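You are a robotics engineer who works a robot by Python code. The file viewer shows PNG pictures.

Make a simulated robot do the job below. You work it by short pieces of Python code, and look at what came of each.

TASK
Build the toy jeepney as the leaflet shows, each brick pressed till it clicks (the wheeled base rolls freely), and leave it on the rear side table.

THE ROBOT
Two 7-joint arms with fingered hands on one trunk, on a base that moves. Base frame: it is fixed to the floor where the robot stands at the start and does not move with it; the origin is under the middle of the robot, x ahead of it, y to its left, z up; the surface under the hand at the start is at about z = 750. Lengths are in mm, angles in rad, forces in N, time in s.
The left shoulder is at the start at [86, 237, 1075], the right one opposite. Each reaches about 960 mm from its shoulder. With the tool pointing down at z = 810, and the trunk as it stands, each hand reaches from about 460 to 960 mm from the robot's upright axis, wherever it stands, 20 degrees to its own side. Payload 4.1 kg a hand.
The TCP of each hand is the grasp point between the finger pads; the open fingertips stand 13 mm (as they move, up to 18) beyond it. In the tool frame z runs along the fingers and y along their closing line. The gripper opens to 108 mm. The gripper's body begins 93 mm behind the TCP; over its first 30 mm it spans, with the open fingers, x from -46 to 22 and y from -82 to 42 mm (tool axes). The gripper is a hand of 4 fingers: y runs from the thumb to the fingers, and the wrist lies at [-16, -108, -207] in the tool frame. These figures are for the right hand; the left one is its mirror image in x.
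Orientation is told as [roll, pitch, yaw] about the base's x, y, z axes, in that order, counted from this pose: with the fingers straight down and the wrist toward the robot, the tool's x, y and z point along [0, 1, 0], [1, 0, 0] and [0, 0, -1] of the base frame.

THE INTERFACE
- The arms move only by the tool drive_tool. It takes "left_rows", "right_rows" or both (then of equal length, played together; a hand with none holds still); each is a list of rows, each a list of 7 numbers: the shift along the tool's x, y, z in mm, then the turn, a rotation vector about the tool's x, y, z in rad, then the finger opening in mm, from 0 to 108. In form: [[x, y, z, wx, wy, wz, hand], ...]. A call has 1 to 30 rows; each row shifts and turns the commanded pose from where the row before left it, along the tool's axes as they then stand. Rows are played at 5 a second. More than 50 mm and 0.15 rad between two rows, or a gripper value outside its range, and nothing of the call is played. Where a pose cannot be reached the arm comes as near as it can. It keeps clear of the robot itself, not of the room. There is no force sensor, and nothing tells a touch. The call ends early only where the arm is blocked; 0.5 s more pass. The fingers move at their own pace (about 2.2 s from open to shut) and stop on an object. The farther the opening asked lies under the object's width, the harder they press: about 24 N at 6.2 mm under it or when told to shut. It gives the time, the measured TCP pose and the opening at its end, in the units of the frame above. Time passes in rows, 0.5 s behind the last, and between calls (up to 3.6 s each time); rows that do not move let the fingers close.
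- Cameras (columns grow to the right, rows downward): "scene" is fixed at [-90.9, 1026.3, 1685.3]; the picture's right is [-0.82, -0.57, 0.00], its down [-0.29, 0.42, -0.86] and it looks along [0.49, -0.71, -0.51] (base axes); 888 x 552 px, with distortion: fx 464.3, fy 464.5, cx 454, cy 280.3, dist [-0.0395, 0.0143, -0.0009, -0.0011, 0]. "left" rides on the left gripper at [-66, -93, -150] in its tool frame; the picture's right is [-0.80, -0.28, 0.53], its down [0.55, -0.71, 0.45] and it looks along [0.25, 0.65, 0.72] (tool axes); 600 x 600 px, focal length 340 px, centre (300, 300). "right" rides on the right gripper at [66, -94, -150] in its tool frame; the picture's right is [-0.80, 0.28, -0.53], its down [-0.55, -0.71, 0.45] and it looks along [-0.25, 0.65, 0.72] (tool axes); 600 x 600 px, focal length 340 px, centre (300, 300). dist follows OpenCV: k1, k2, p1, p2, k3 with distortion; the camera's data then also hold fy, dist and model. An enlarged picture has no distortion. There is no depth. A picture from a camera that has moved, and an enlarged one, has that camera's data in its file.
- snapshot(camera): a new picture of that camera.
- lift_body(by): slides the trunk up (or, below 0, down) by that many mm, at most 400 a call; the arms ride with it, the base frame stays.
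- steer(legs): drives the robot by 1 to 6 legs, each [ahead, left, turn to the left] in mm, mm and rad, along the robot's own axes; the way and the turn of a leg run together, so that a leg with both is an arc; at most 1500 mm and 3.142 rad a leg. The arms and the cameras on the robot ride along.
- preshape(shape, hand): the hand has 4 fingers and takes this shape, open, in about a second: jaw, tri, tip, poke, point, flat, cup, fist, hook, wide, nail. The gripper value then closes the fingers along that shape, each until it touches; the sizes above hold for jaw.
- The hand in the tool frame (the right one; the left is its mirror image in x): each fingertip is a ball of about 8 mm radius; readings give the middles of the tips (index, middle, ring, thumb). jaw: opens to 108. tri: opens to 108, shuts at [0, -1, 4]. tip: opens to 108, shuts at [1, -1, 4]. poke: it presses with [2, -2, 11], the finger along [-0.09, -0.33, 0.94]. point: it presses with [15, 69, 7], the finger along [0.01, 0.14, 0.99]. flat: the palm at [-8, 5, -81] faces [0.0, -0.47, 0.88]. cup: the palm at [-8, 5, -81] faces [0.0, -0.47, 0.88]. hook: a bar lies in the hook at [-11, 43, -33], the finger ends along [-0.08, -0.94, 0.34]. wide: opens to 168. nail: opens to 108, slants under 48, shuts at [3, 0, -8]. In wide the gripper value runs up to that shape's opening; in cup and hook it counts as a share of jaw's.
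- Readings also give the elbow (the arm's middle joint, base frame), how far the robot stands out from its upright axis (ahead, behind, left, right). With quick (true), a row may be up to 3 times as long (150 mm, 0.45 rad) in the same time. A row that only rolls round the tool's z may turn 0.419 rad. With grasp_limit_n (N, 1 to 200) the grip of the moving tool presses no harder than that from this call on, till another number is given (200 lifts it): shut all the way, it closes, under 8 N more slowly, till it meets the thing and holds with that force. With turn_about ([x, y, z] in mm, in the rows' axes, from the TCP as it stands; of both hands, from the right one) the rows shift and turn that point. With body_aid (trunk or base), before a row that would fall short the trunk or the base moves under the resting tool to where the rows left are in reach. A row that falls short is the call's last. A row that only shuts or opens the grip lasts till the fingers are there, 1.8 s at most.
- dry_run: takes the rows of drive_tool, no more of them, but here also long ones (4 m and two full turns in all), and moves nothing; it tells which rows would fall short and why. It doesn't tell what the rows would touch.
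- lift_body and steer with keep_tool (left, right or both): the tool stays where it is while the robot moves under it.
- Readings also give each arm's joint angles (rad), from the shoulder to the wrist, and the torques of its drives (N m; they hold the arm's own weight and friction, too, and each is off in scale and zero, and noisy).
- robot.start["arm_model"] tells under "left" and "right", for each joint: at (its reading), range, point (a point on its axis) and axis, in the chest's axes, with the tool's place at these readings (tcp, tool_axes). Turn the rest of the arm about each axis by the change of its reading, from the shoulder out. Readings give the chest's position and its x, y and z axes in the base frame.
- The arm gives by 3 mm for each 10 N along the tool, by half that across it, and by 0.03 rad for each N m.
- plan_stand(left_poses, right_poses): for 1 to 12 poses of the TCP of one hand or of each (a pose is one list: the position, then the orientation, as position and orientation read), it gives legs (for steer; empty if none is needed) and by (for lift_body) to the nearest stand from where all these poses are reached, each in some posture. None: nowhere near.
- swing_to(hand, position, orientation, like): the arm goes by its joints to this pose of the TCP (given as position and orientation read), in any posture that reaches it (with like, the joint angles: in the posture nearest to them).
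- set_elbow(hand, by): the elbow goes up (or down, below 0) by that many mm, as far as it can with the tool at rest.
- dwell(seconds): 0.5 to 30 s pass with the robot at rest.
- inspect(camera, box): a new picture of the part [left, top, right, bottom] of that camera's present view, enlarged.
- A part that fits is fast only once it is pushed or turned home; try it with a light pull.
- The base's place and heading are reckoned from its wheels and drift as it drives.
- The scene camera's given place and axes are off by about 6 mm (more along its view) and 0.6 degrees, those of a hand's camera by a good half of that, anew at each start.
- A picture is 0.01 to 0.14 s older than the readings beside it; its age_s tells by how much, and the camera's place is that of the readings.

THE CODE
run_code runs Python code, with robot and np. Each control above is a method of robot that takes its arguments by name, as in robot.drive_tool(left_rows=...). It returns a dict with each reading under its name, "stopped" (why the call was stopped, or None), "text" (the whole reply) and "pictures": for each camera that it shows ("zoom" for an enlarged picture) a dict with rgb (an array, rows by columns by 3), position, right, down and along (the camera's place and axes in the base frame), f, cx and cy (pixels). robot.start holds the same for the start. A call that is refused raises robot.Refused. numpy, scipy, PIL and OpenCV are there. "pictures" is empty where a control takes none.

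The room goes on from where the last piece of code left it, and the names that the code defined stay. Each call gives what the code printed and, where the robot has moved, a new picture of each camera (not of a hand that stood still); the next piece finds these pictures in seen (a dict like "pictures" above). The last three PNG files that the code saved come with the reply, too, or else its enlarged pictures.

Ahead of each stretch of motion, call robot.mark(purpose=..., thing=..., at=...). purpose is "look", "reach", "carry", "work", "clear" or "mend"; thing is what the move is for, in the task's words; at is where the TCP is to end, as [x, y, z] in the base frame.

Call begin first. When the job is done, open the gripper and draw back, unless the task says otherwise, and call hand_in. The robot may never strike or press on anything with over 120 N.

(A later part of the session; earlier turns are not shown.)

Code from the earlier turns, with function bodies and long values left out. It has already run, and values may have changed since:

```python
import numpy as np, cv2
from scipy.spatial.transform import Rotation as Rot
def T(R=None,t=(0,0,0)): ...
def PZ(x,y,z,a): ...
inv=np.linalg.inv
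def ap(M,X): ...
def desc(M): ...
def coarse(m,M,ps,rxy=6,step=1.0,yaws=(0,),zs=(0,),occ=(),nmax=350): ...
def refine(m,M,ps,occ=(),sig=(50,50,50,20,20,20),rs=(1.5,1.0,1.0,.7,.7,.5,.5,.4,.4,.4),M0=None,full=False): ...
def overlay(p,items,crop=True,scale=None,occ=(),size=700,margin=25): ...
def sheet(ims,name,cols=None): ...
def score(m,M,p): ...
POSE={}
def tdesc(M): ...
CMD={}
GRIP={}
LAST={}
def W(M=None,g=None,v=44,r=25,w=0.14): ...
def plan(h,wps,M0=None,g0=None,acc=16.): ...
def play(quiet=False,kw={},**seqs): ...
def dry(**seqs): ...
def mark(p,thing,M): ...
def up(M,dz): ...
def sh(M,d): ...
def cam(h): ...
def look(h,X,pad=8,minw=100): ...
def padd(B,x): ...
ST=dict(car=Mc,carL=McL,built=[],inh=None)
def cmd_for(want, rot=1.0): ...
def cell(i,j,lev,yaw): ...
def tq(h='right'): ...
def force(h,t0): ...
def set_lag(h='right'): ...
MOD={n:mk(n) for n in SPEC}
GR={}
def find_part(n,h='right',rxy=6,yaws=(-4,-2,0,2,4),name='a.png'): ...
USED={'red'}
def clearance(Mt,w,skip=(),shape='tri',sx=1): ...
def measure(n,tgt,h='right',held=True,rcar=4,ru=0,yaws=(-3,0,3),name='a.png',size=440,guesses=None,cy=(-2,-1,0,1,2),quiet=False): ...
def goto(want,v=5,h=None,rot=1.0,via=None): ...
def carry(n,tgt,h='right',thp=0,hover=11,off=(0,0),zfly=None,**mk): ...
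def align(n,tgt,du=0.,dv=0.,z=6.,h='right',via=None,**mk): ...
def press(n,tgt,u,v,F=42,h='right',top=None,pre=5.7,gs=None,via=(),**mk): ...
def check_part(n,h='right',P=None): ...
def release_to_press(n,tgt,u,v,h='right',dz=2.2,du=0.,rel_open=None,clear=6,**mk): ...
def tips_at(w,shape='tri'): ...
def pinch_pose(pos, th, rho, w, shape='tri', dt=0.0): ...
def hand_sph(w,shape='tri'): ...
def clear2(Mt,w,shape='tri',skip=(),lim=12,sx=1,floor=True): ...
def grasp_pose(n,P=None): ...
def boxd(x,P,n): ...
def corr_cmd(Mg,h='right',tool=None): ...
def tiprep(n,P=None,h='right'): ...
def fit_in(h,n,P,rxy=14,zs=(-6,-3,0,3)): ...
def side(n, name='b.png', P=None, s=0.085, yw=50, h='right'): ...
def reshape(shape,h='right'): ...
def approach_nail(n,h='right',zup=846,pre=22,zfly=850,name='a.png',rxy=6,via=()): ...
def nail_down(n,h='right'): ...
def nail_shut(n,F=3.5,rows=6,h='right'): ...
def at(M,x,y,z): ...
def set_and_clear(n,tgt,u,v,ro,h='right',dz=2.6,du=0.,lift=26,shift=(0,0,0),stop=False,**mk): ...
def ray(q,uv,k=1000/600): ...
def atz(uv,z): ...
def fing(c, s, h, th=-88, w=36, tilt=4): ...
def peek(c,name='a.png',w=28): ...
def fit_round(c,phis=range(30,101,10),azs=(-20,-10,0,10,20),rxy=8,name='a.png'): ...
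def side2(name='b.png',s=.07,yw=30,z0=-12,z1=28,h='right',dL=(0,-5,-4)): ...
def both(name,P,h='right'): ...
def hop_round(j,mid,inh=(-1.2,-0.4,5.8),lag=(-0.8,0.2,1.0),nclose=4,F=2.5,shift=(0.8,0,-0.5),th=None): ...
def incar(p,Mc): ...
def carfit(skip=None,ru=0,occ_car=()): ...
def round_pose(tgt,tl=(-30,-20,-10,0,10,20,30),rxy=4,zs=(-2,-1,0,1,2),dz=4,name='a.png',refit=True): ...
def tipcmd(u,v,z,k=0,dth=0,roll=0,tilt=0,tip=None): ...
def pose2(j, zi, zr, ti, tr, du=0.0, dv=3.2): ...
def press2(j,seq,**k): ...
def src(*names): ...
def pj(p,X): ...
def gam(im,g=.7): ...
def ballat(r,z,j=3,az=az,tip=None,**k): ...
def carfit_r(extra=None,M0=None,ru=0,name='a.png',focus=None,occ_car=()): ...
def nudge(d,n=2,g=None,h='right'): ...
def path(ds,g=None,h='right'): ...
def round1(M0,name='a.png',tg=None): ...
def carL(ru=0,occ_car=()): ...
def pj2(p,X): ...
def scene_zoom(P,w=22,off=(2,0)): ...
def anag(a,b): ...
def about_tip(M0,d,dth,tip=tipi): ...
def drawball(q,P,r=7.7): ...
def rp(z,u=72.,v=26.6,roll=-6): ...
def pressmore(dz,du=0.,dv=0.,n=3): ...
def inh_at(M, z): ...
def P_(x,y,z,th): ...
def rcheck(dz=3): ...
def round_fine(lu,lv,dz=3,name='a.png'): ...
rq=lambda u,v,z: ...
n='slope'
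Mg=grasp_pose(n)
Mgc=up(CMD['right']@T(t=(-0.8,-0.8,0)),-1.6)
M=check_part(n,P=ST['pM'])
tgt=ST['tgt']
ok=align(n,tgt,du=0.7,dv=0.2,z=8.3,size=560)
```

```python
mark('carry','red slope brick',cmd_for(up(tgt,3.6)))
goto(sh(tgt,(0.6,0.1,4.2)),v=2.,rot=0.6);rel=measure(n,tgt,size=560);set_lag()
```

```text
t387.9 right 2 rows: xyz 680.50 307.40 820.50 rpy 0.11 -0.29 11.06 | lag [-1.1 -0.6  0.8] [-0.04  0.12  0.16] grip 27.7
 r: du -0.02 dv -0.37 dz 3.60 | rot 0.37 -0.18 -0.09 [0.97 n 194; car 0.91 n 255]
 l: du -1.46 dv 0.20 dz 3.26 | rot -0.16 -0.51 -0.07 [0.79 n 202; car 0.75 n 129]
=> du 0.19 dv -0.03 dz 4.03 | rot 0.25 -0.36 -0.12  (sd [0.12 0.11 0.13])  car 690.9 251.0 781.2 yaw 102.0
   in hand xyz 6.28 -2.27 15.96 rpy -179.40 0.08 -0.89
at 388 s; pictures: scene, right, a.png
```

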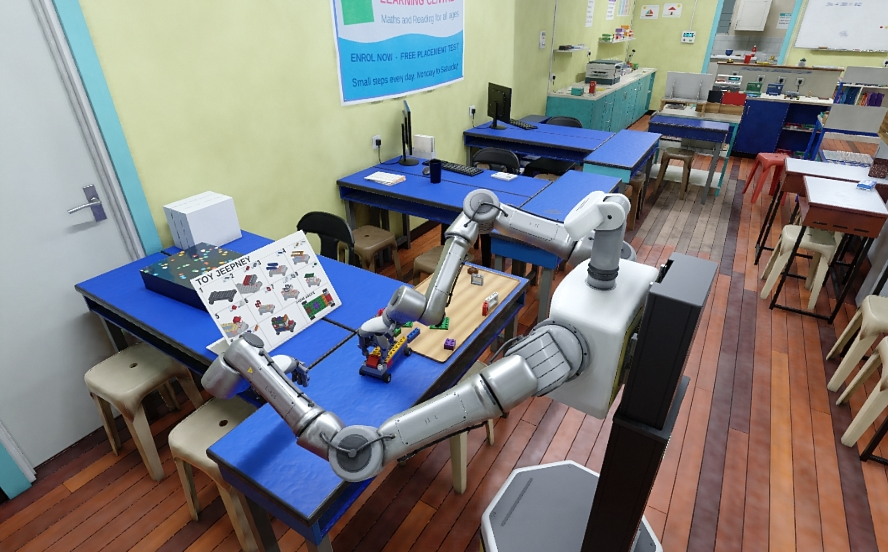

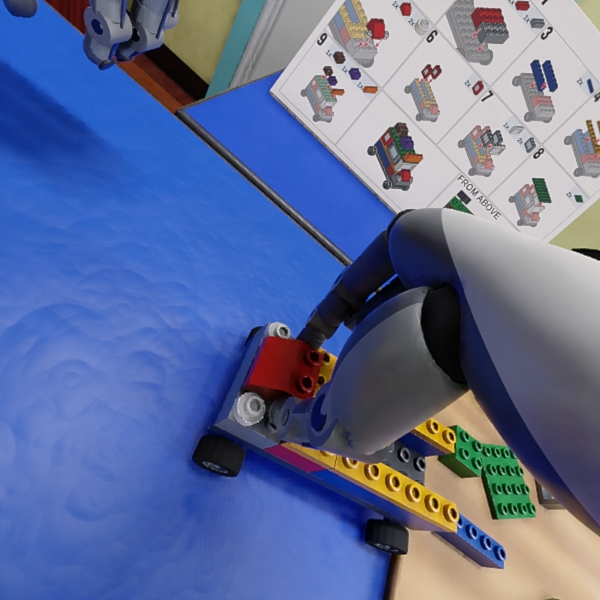

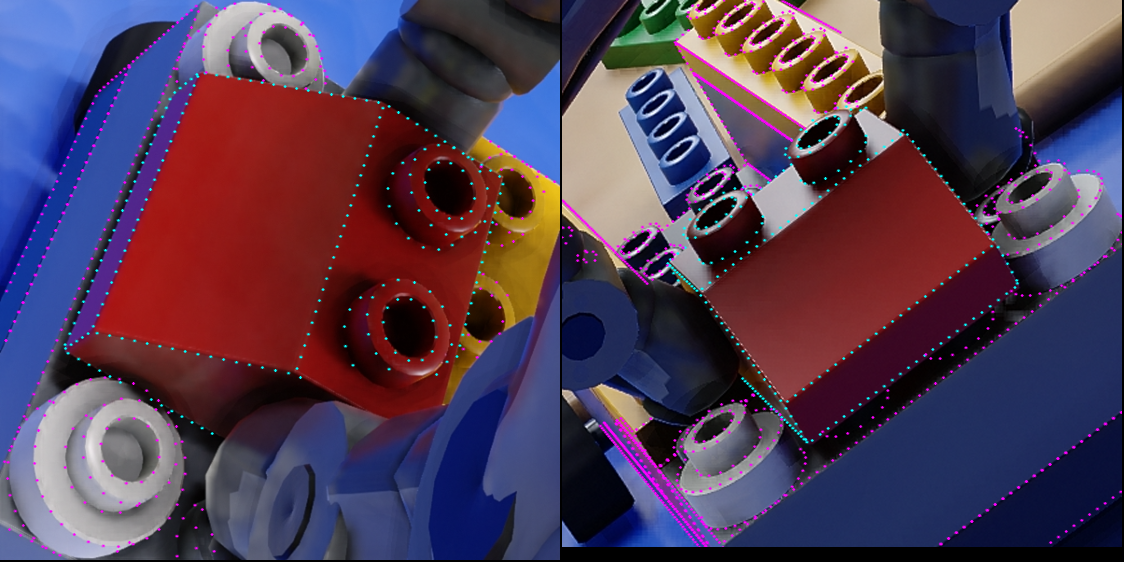

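```python
rel=release_to_press(n,tgt,62,2.6,dz=2.6,du=0.0,rel_open=40,clear=4,size=560)
```

```text
t392.6 right 9 rows: xyz 632.90 302.10 845.80 rpy -0.17 -0.06 12.15 | lag [-1.8 -0.1  1.3] [-0.16 -0.09  0.12] grip 67.8
 r: du -0.29 dv -1.09 dz 2.25 | rot -0.25 -1.31 0.01 [0.95 n 190; car 0.92 n 953]
 l: du -1.01 dv 0.25 dz 3.15 | rot -0.33 -0.50 0.37 [0.83 n 228; car 0.82 n 168]
=> du 0.09 dv 0.06 dz 3.63 | rot -0.22 -0.73 0.01  (sd [0.12 0.1  0.1 ])  car 690.9 250.6 782.3 yaw 102.0
   tips [[61.4, 5.0, 59.4], [53.0, 49.3, 114.9], [57.7, 86.6, 60.5]]
at 393 s; pictures: scene, right, a.png
```

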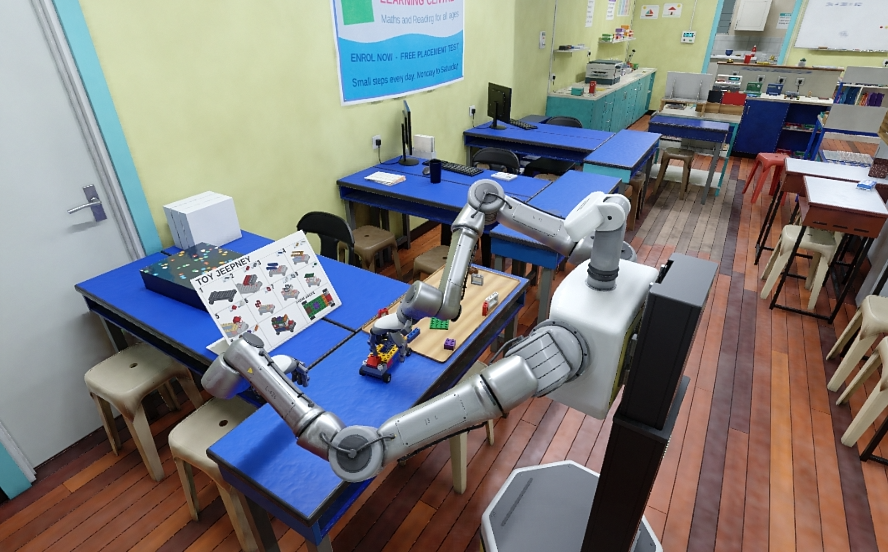

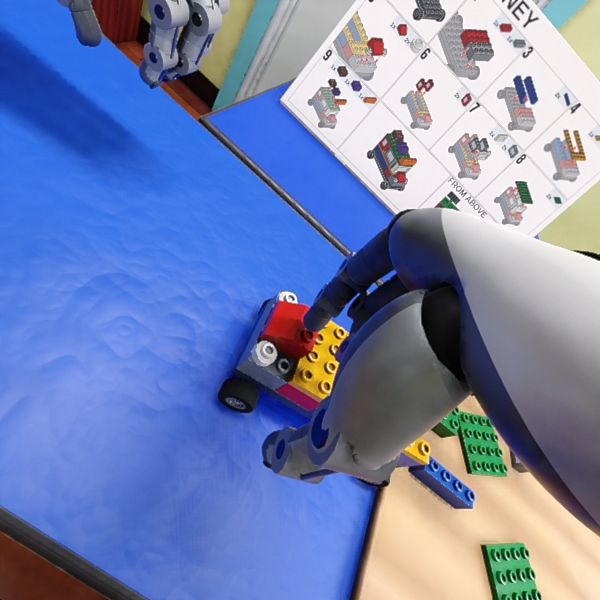

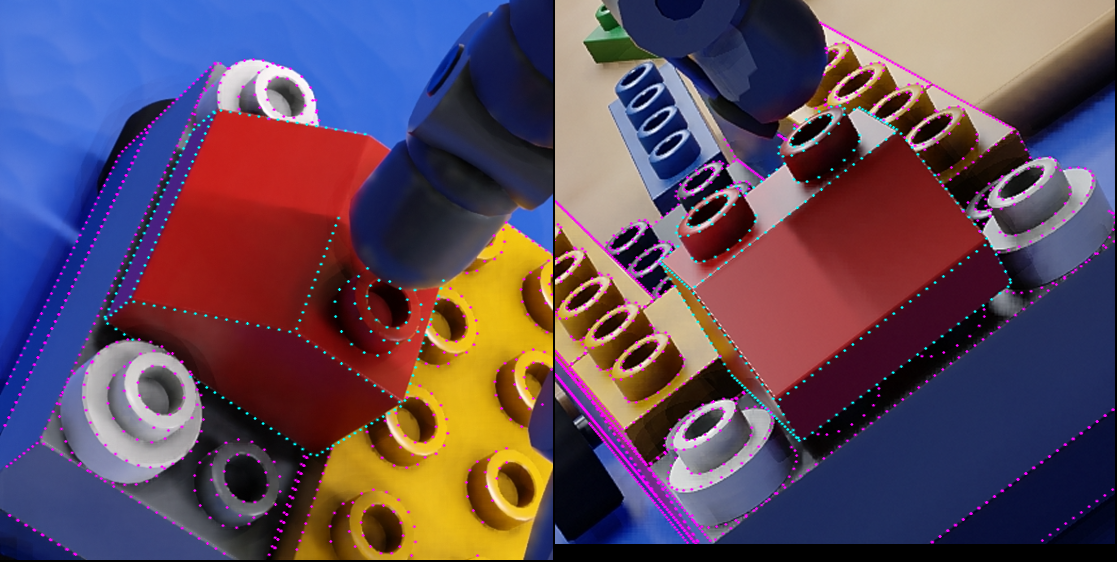

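```python
rel=press(n,tgt,62,2.5,F=28,top=47.9+0.8,pre=6.5,size=560)
```

```text
t394.0 right 6 rows: xyz 634.40 304.10 830.50 rpy -0.00 -1.72 12.15 | lag [-0.5  1.5 10.9] [ 0.36 -1.68  0.11] grip 70.5
   force [-3.6  2.4 24.1]
 r: du -0.38 dv -1.33 dz -1.27 | rot -0.23 -0.72 0.10 [0.94 n 143; car 0.93 n 927]
 l: du -0.39 dv 0.03 dz -0.23 | rot -0.89 -1.92 0.17 [0.83 n 182; car 0.83 n 171]
=> du 0.31 dv -0.02 dz 0.21 | rot -0.32 -1.19 0.11  (sd [0.14 0.11 0.12])  car 690.8 250.5 779.8 yaw 102.1
   tips [[64.9, 1.3, 47.0], [56.1, 49.0, 100.0], [59.3, 86.8, 44.8]]
at 394 s; pictures: scene, right, a.png
```

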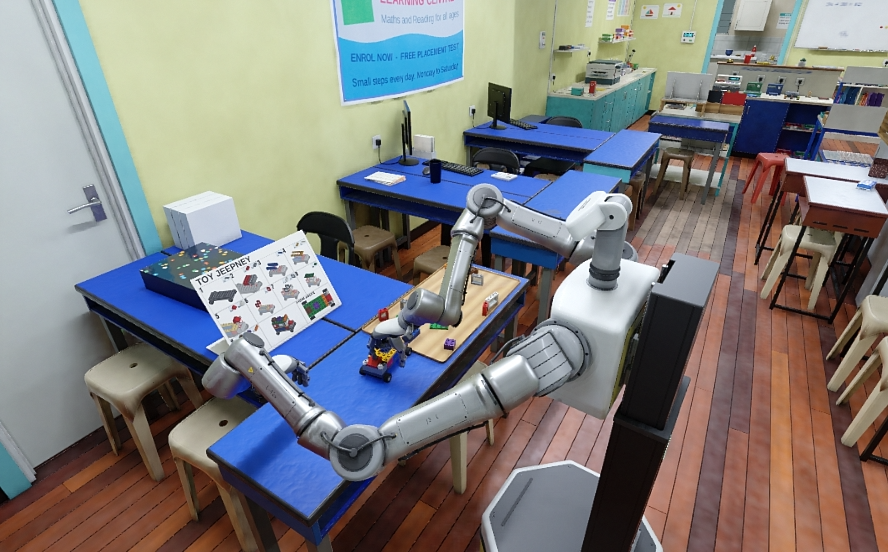

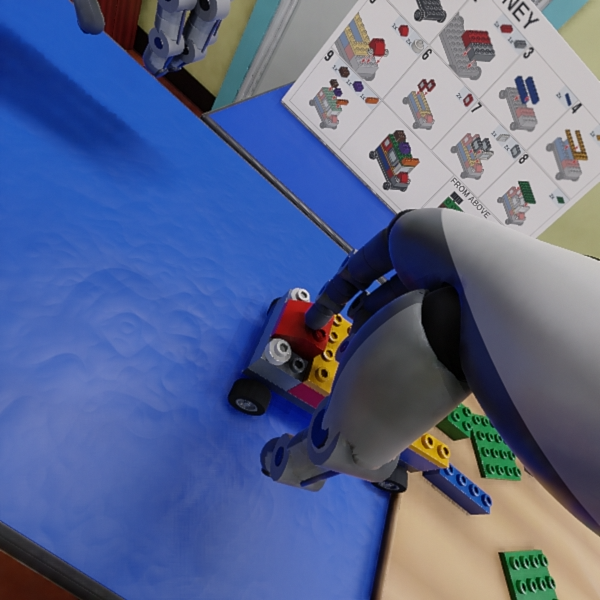

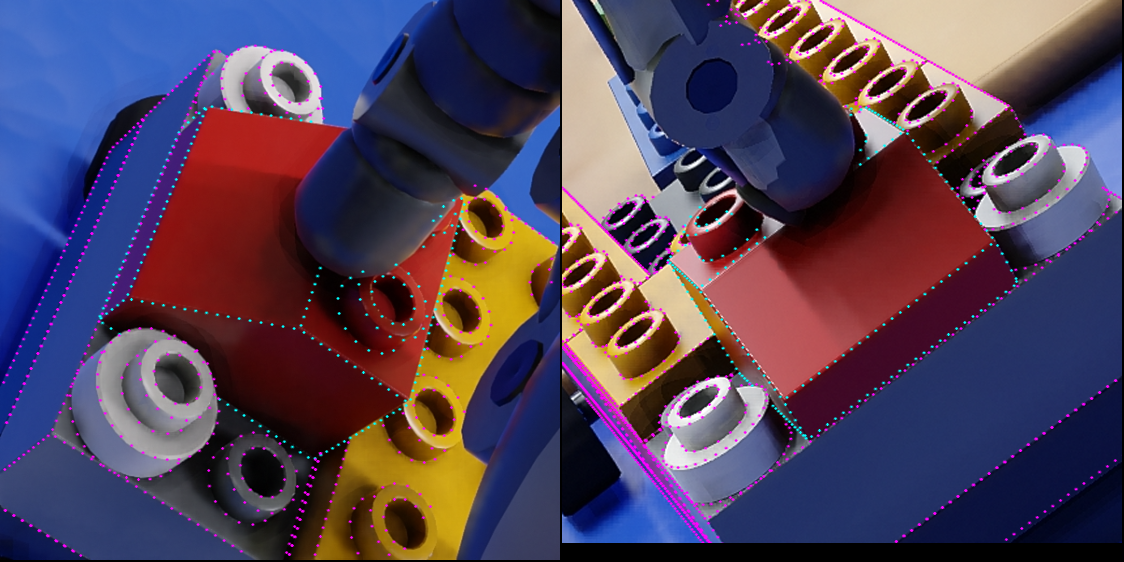

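```python
X=np.array([[a,b_,c] for a in(76,82) for b_ in(-30,30) for c in(12,30)])
q1=look('left',ap(ST['carL'],X),1,minw=30);q2=look('right',ap(ST['car'],X),1,minw=30)
sheet([gam(q1['rgb'],.55),gam(q2['rgb'],.55)],'a.png')
for k in('rwA','rwB','gwA','gwB','white','gA','gB','brown','purple','orange'): print(k,desc(POSE[k]))
```

```text
rwA xyz 586.96 -147.99 752.00 rpy 0.00 0.00 110.05
rwB xyz 860.64 82.44 752.00 rpy 0.00 0.00 66.18
gwA xyz 719.81 -308.14 752.00 rpy 0.00 0.00 12.68
gwB xyz 828.77 -9.01 753.17 rpy -0.30 -0.04 11.60
white xyz 595.82 -208.77 752.00 rpy 0.00 0.00 86.65
gA xyz 681.80 -5.20 752.00 rpy 0.00 0.00 -59.00
gB xyz 789.59 54.00 751.82 rpy 0.24 0.26 -58.55
brown xyz 780.63 -372.12 752.00 rpy 0.00 0.00 76.58
purple xyz 584.21 73.75 752.00 rpy 0.00 0.00 20.56
orange xyz 866.61 -349.58 752.00 rpy 0.00 0.00 17.44
at 394 s; pictures: a.png
```

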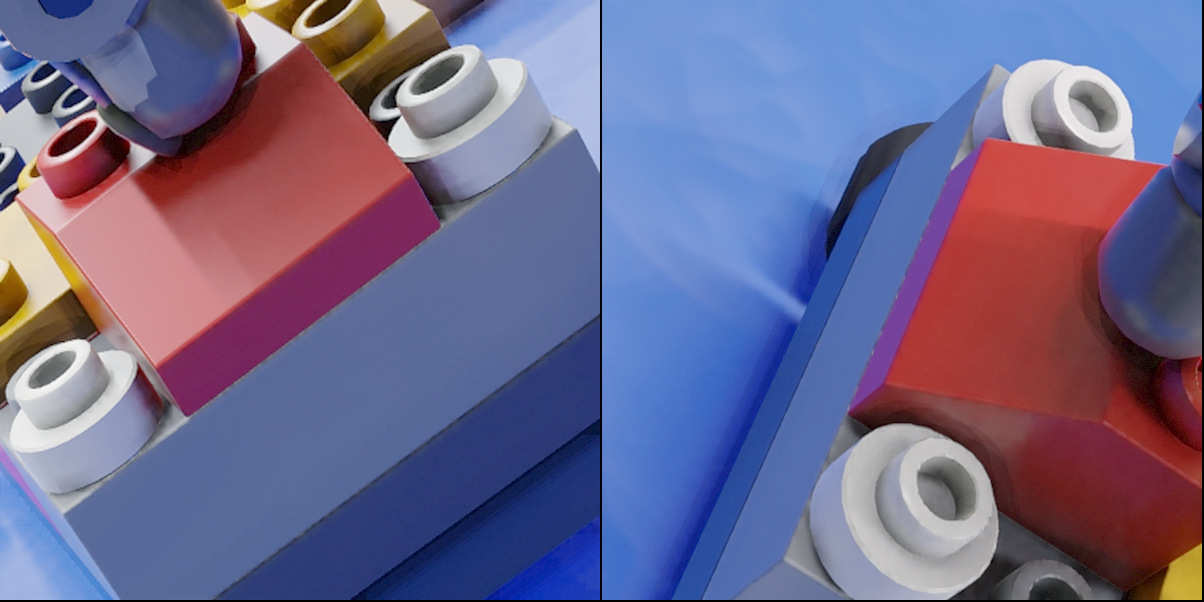

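```python
ST['built'].append(('slope',tgt.copy()))
for k in('rwB','gwB','gB'): POSE[k]=sh(POSE[k],(-4,-2.5,0))
n='rwB';GR[n]=dict(name='red window',th=-24,z=37.6,w=15.6,open=27,sq=6,shape='tri',off=(0,0))
Mg=grasp_pose(n);print(tdesc(Mg),clear2(Mg,27,'tri',(n,),14,floor=False),clearance(Mg,27,(n,),'tri'))
M0=CMD['right'];mark('reach','red window',Mg)
s1=[(up(M0,5),70),(up(M0,11),70),(up(M0,19),70),(sh(M0,(4,-4,32)),70),(sh(M0,(14,-16,44)),70)]
play(right=s1,quiet=True);reshape('tri')
Mpre=up(Mg,30)
s=plan('right',[W(up(Mpre,36),27,r=25),W(Mpre,27,v=22)]);d=dry(right=s);assert d.startswith('every'),d
play(right=s+[s[-1]]);print(LAST['right_fingertips'])
find_part(n,rxy=8)
def wpeek(n,name='b.png',w=26):
    P=POSE[n];X=ap(P,np.array([[a,b,c] for a in(-w,w) for b in(-12,12) for c in(0,44)]))
    sheet([gam(look('right',X,2,minw=30)['rgb'],.6),gam(look('left',X+(0,-5,-4),4,minw=30)['rgb'],.6)],name)
wpeek(n)
```

```text
xyz 856.64 79.94 789.60 rpy 0.00 0.00 -23.82 {} []
t399.2 right 11 rows: xyz 856.50 82.10 821.60 rpy -0.06 0.00 -23.78 | lag [-0.1  2.2  2. ] [-0.05  0.02  0.04] grip 24.0
[[10.4, 20.8, 5.0], [-10.1, 21.3, 4.4], [-27.4, -8.3, -59.9], [-0.8, -22.2, 3.9]]
rwB xyz 855.89 80.44 751.19 rpy 0.22 0.10 67.04 inl 0.96 n 195 med 0.06 moved [-0.8  0.5 -0.8]
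at 399 s; pictures: scene, right, a.png, b.png
```

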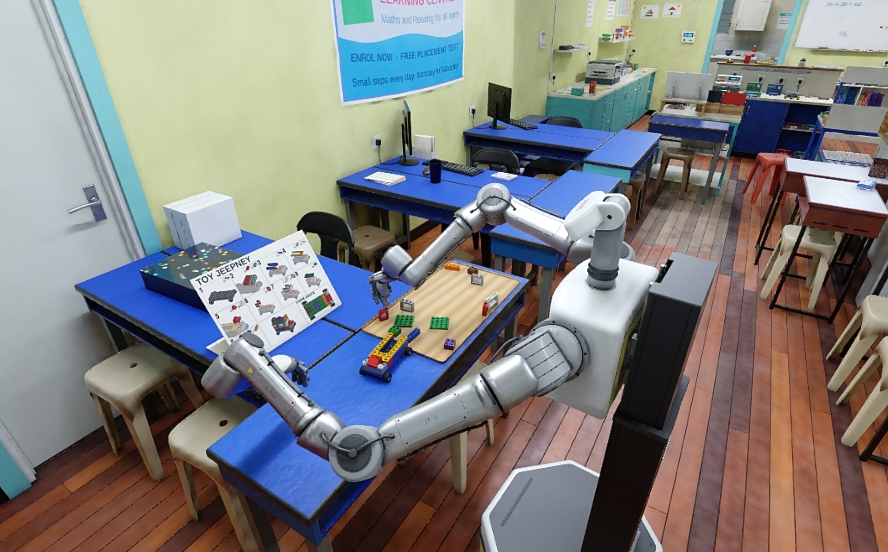

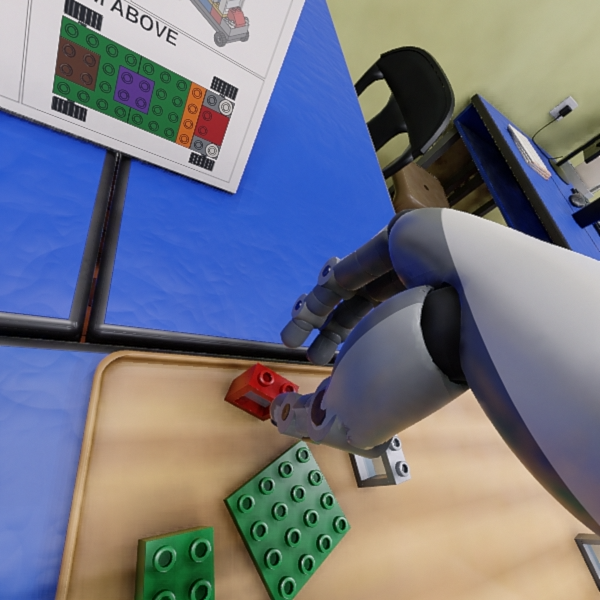

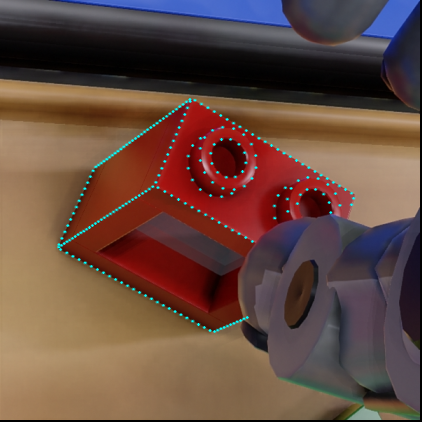

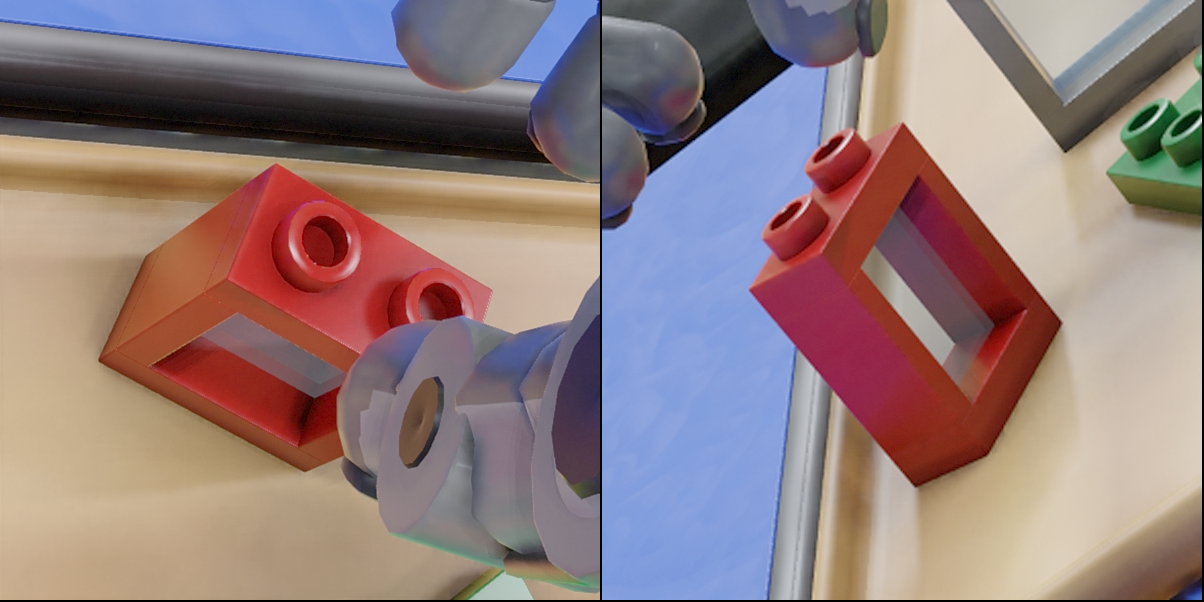

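```python
GR[n].update(off=(0.0,0.3),z=37.8)
def down(n,v=6):
    g=GR[n];Mg=grasp_pose(n);print(clearance(Mg,g['open'],(n,),g.get('shape','tri')))
    Mgc=corr_cmd(Mg);mark('reach',g['name'],Mgc);ST['t0']=tq().copy()
    play(right=plan('right',[W(up(Mgc,14),g['open'],v=14,r=3),W(Mgc,g['open'],v=v)]));print(force('right',ST['t0']))
    M=check_part(n);tiprep(n,M);return M
M=down(n)
```

```text
[]
t400.5 right 4 rows: xyz 856.40 79.50 788.90 rpy 0.06 -0.17 -22.86 | lag [0.1 0.2 1.1] [-0.07 -0.15  0.25] grip 25.2
[ 1.4 -0.  -1.2]
in tool xyz 0.13 -0.55 37.10 rpy -179.60 -0.27 0.24 inl 0.96 n 186 med 0.05 | z 753.0 tips [[10.4, 20.8, 5.0], [-10.1, 21.3, 4.4], [-27.4, -8.3, -59.9], [-1.0, -22.1, 3.2]]
   tips in part frame [[8.6, -21.2, 30.9], [-11.9, -21.8, 31.5], [-3.0, 21.7, 32.6]] tool [[10.4, 20.8, 5.0], [-10.1, 21.3, 4.4], [-1.0, -22.1, 3.2]]
at 400 s; pictures: scene, right, a.png
```

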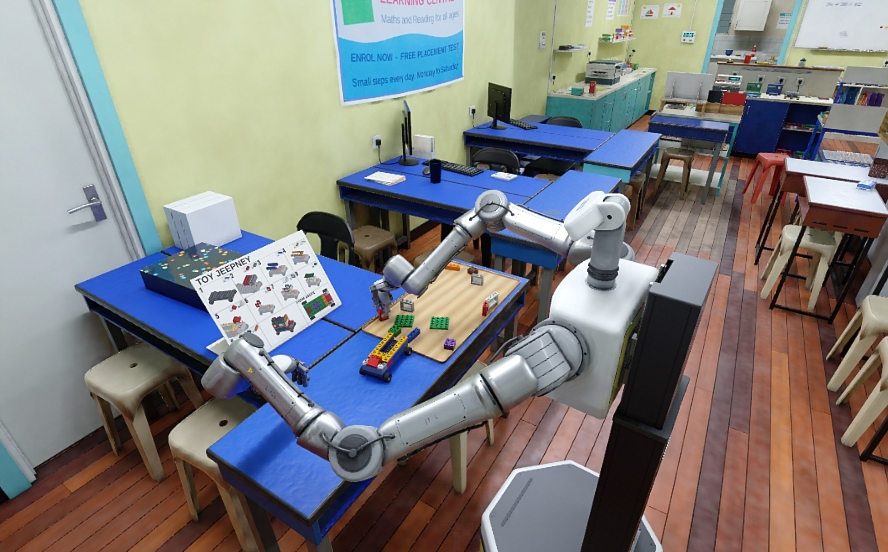

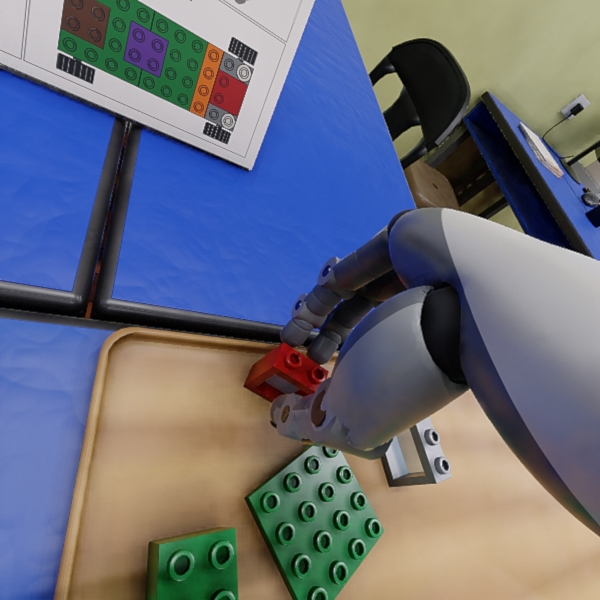

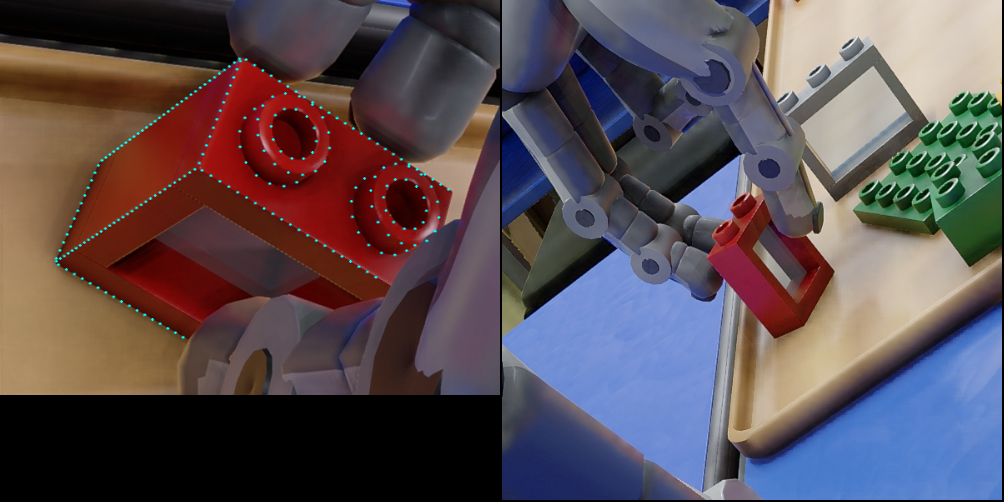

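```python
def shut(n,shift=(0,0,0)):
    g=GR[n];Mgc=CMD['right']@T(t=shift);gw=g['w']-g['sq'];g0=GRIP['right']
    play(right=[(Mgc,g0-3.5),(Mgc,(g0+gw)/2),(Mgc,gw+2),(Mgc,gw),(Mgc,gw)],kw=dict(grasp_limit_n=200))
    M=check_part(n,P=ST['pM']);X=inv(ST['pp']['tool'])@M;print('   tips in part',np.round(ap(inv(X),LAST['right_fingertips']),1)[[0,1,3]].tolist());ST['inh']=X;USED.add(n);return M
M=shut(n,(0.3,0,-2.0))
```

```text
t402.6 right 5 rows: xyz 856.80 80.20 792.30 rpy 0.17 -0.17 -22.86 | lag [0.3 0.6 2.5] [ 0.04 -0.19  0.25] grip 12.7
in tool xyz 1.05 -1.64 38.95 rpy -177.53 -0.61 -3.55 inl 0.68 n 158 med 0.09 | z 753.5 tips [[10.6, 12.1, 3.9], [-9.9, 12.7, 3.1], [-27.2, -5.8, -68.8], [0.3, -13.1, 2.3]]
   tips in part [[8.3, -12.8, 35.7], [-12.2, -12.1, 36.3], [-0.4, 13.1, 36.1]]
at 403 s; pictures: scene, right, a.png
```

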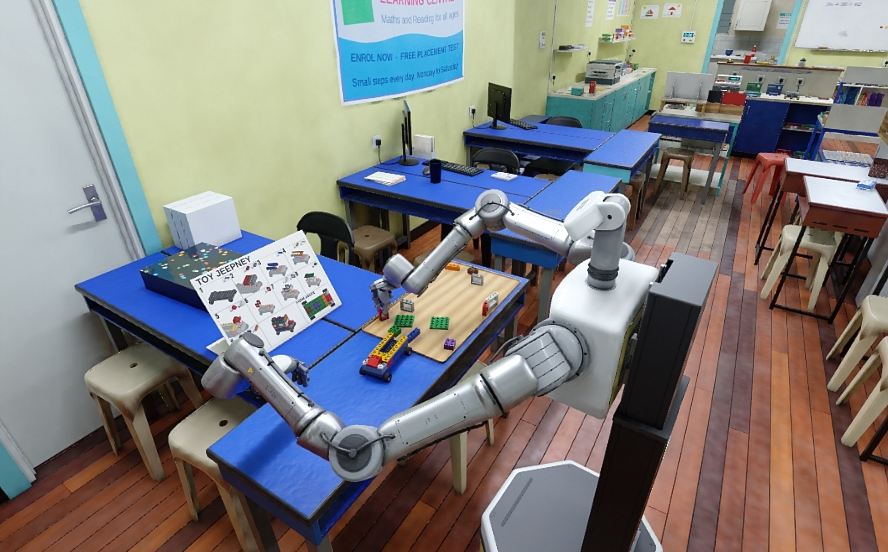

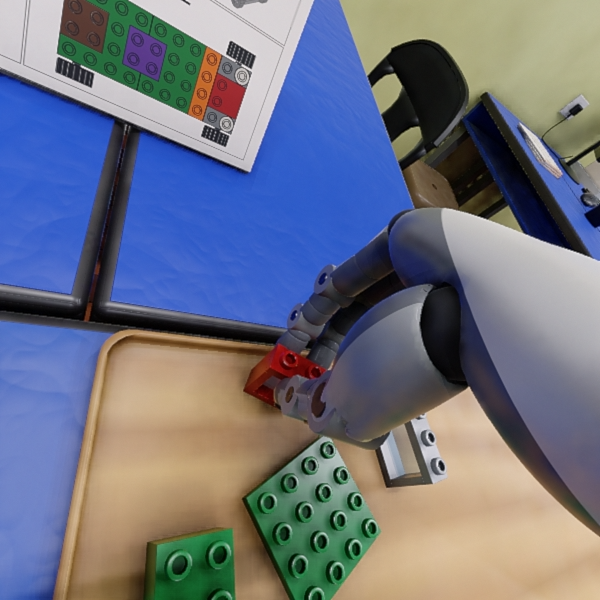

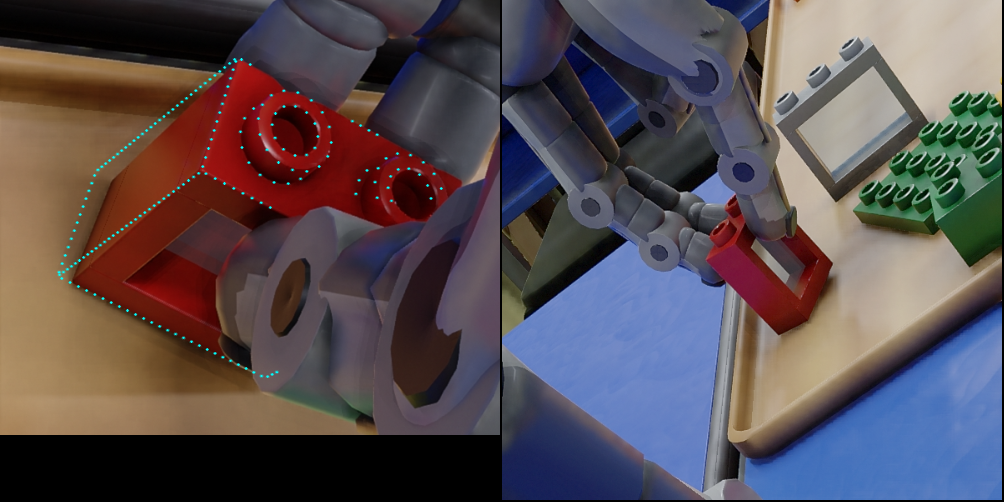

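```python
def fit_inh(n,X0=None,ax=(-8,-4,0,4,8),ay=(-8,-4,0,4,8),az=(-4,0,4),name='a.png',pivot=None):
    m=MOD[n];Tt=cam('right')['tool'];X0=ST['inh'] if X0 is None else X0;P0=Tt@X0;p=look('right',ap(P0,m.X),16);res=[]
    pv=ap(inv(X0),(0,0,3.5)) if pivot is None else pivot
    for a in ax:
        for b in ay:
            for c in az:
                P=P0@T(t=pv)@T(Rot.from_euler('xyz',[a,b,c],degrees=True).as_matrix())@T(t=-pv)
                P,sc=coarse(m,P,[p],rxy=2,step=1.,zs=(-1.5,0,1.5),nmax=150);res.append((sc,P))
    res.sort(key=lambda b:-b[0]);out=[]
    for sc,P in res[:6]:
        P,info=refine(m,P,[p],sig=(50,50,50,20,20,20));out.append((score(m,P,p),P,info))
    sc,P,info=max(out,key=lambda b:b[0]);X=inv(p['tool'])@P;print('in tool',desc(X),info);print('   tips in part',np.round(ap(inv(X),LAST['right_fingertips']),1)[[0,1,3]].tolist())
    ST['inh']=X;ST['pM']=P;ST['pp']=p
    if name: sheet([overlay(p,[(m,P)],size=560,margin=60),cv2.resize(gam(look('left',ap(P,m.X)+(0,-4,-4),8)['rgb']),(560,560))],name)
    return P
P=fit_inh(n)
```

```text
in tool xyz -1.38 -1.65 38.69 rpy -177.63 -3.96 -1.41 inl 0.96 n 156 med 0.05
   tips in part [[9.2, -12.6, 36.1], [-11.3, -12.7, 35.4], [-0.6, 12.9, 35.9]]
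at 403 s; pictures: a.png
```

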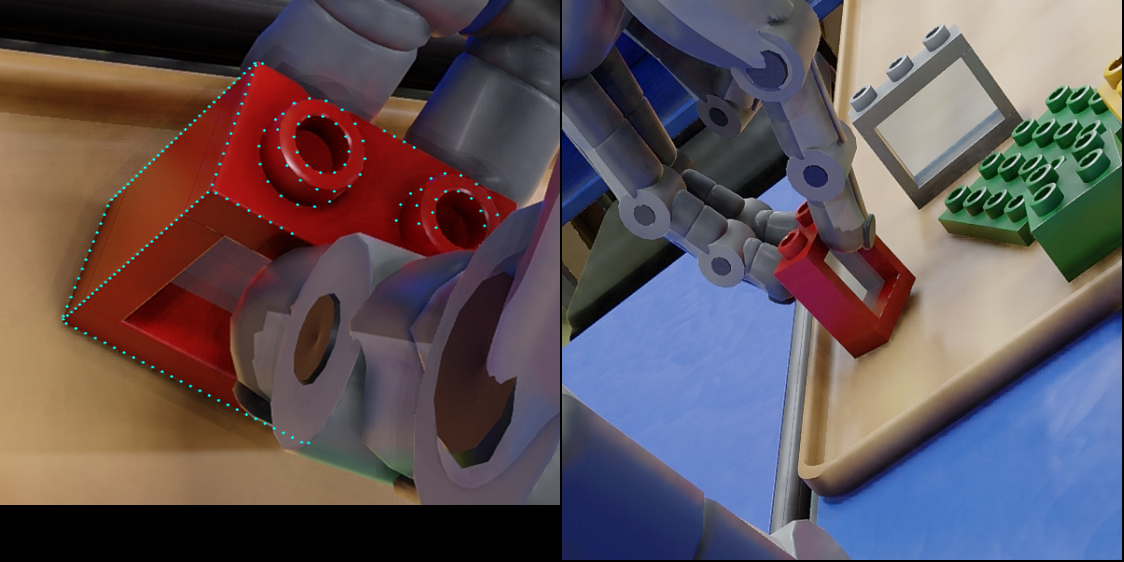

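```python
ST['car']=ST['Mc']=PZ(691.3,250.5,781.2,102.05)
rel=carry(n,cell(0.5,0,4,0),thp=0,hover=10,off=(0,0),zfly=864,size=560);tgt=ST['tgt']
```

```text
t405.1 right 10 rows: xyz 728.70 189.60 857.00 rpy 3.90 -2.46 10.71 | lag [ 0.2 -2.   1.5] [-0.08 -0.21  0.06] grip 13.4
 r: du 1.46 dv 0.87 dz 11.01 | rot -0.02 -2.34 1.74 [0.95 n 158; car 0.91 n 412]
 l: du -1.42 dv 1.91 dz 11.62 | rot -0.70 -2.13 1.89 [0.89 n 172; car 0.72 n 221]
=> du 1.80 dv 1.73 dz 12.50 | rot -0.40 -2.13 1.76  (sd [0.13 0.1  0.13])  car 691.8 249.6 780.4 yaw 102.0
   in hand xyz 0.49 -3.00 37.21 rpy -177.96 -1.80 -2.81
at 405 s; pictures: scene, right, a.png
```

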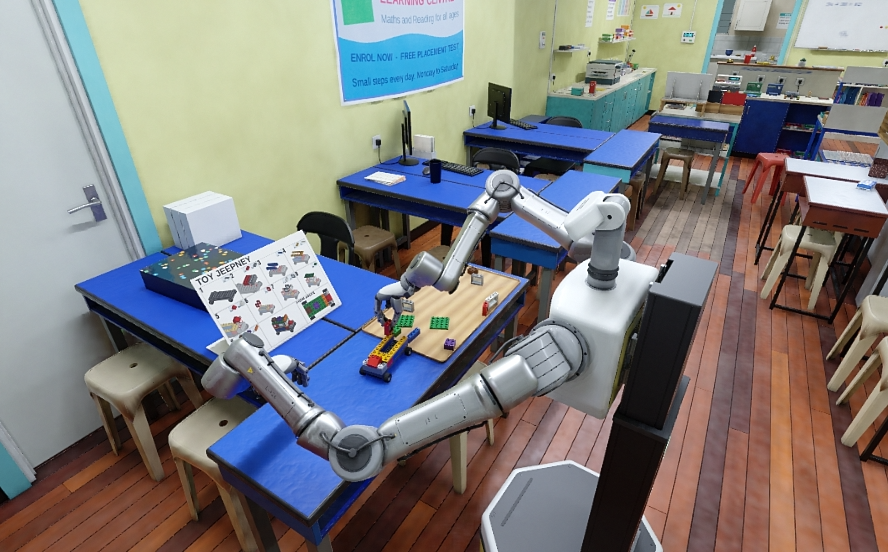

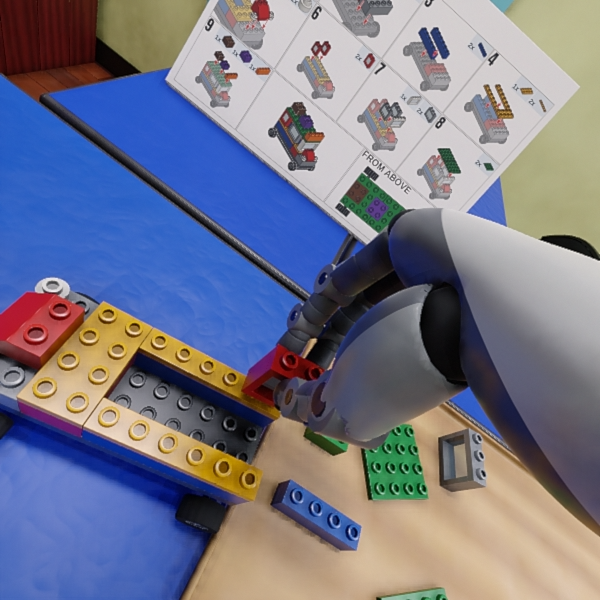

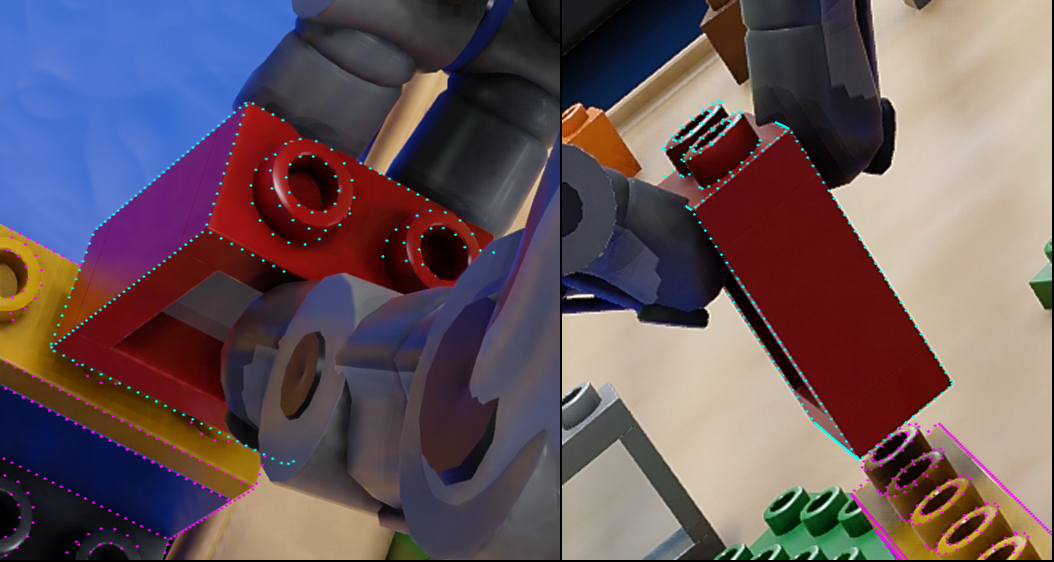

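```python
ok=align(n,tgt,du=0.,z=6.,size=560);print(ok)
```

```text
t406.0 right 2 rows: xyz 729.00 191.10 850.00 rpy 1.89 -2.01 9.11 | lag [-1.5 -0.5  0.9] [ 0.03 -0.06  0.14] grip 13.4
 r: du -0.59 dv -0.01 dz 4.83 | rot 1.03 0.68 -0.73 [0.95 n 160; car 0.91 n 405]
 l: du -1.16 dv 0.64 dz 5.96 | rot 0.53 1.45 -0.54 [0.88 n 187; car 0.73 n 217]
=> du -0.28 dv 0.59 dz 6.09 | rot 0.62 0.94 -0.65  (sd [0.13 0.09 0.14])  car 692.2 249.6 781.8 yaw 102.1
   in hand xyz -0.24 -3.27 37.23 rpy -177.43 -2.86 -2.29
True
at 406 s; pictures: scene, right, a.png
```

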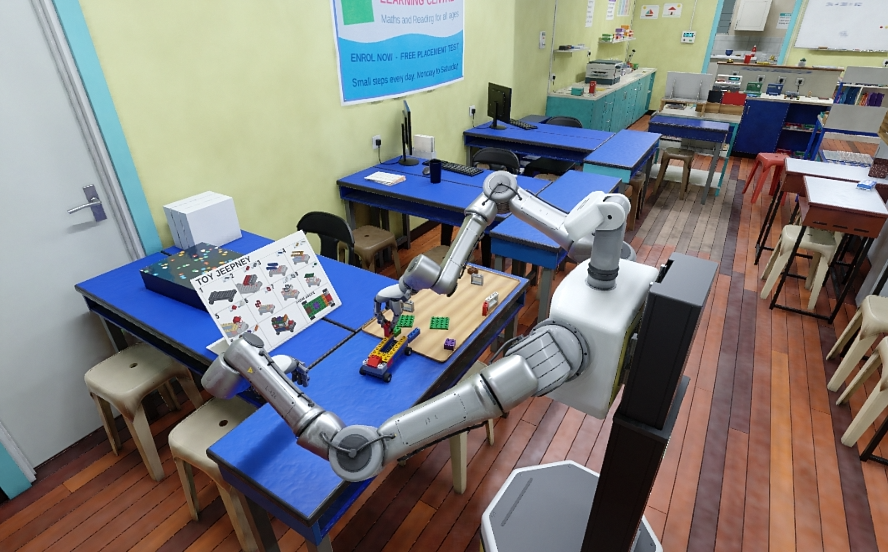

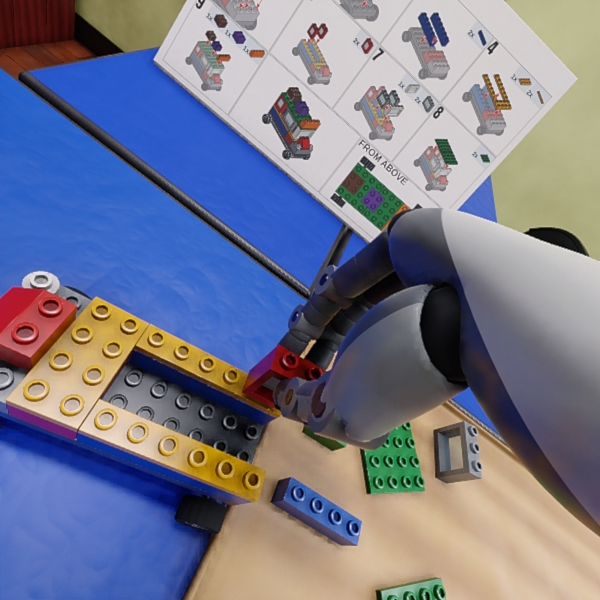

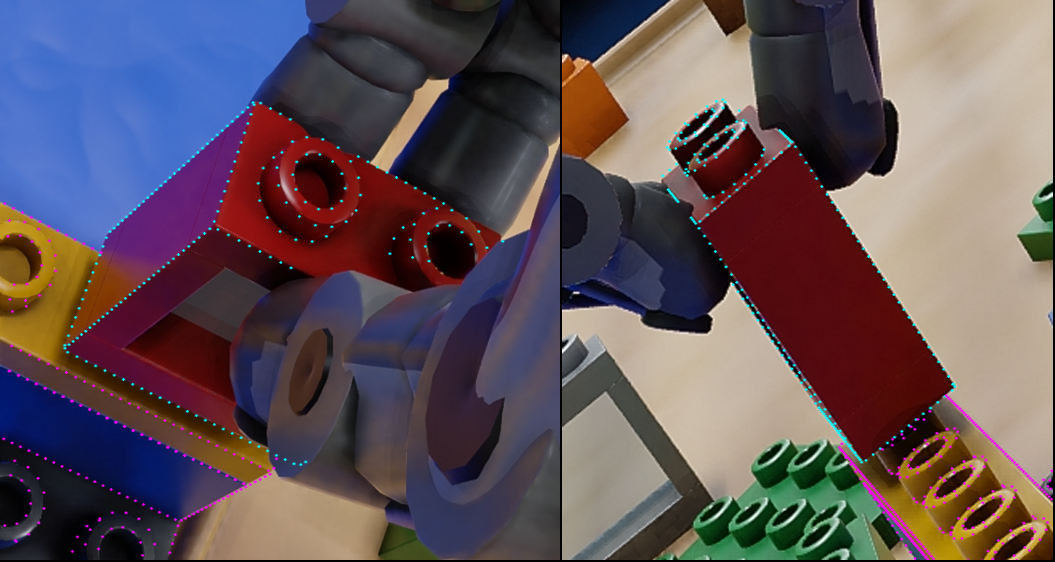

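```python
def seat_in(n,tgt,dzs=(4.3,2.6,1.0,-0.5),du=0.,dv=0.,rot=0.7,**mk):
    S=[(cmd_for(sh(tgt,(du,dv,z)),rot),GRIP['right']) for z in dzs];mark('work',GR[n]['name'],S[-1][0]);ST['t0']=tq().copy()
    play(right=S);print('   force',force('right',ST['t0']));rel=measure(n,tgt,size=560,**mk);return rel
rel=seat_in(n,tgt)
```

```text
t407.3 right 4 rows: xyz 731.20 190.10 847.20 rpy 2.75 -2.52 9.85 | lag [ 0.4 -1.4  4.7] [ 0.23 -0.14  0.46] grip 13.1
   force [1.7 1.4 3.8]
 r: du -0.49 dv -0.69 dz 1.68 | rot 1.18 -0.16 -0.18 [0.94 n 162; car 0.90 n 361]
 l: du -1.92 dv 0.02 dz 2.58 | rot 0.65 0.71 0.04 [0.83 n 192; car 0.75 n 215]
=> du -0.21 dv -0.07 dz 2.92 | rot 0.77 0.11 -0.12  (sd [0.13 0.1  0.14])  car 692.0 251.1 780.7 yaw 102.0
   in hand xyz -0.04 -3.63 36.53 rpy -176.85 -2.84 -2.02
at 407 s; pictures: scene, right, a.png
```

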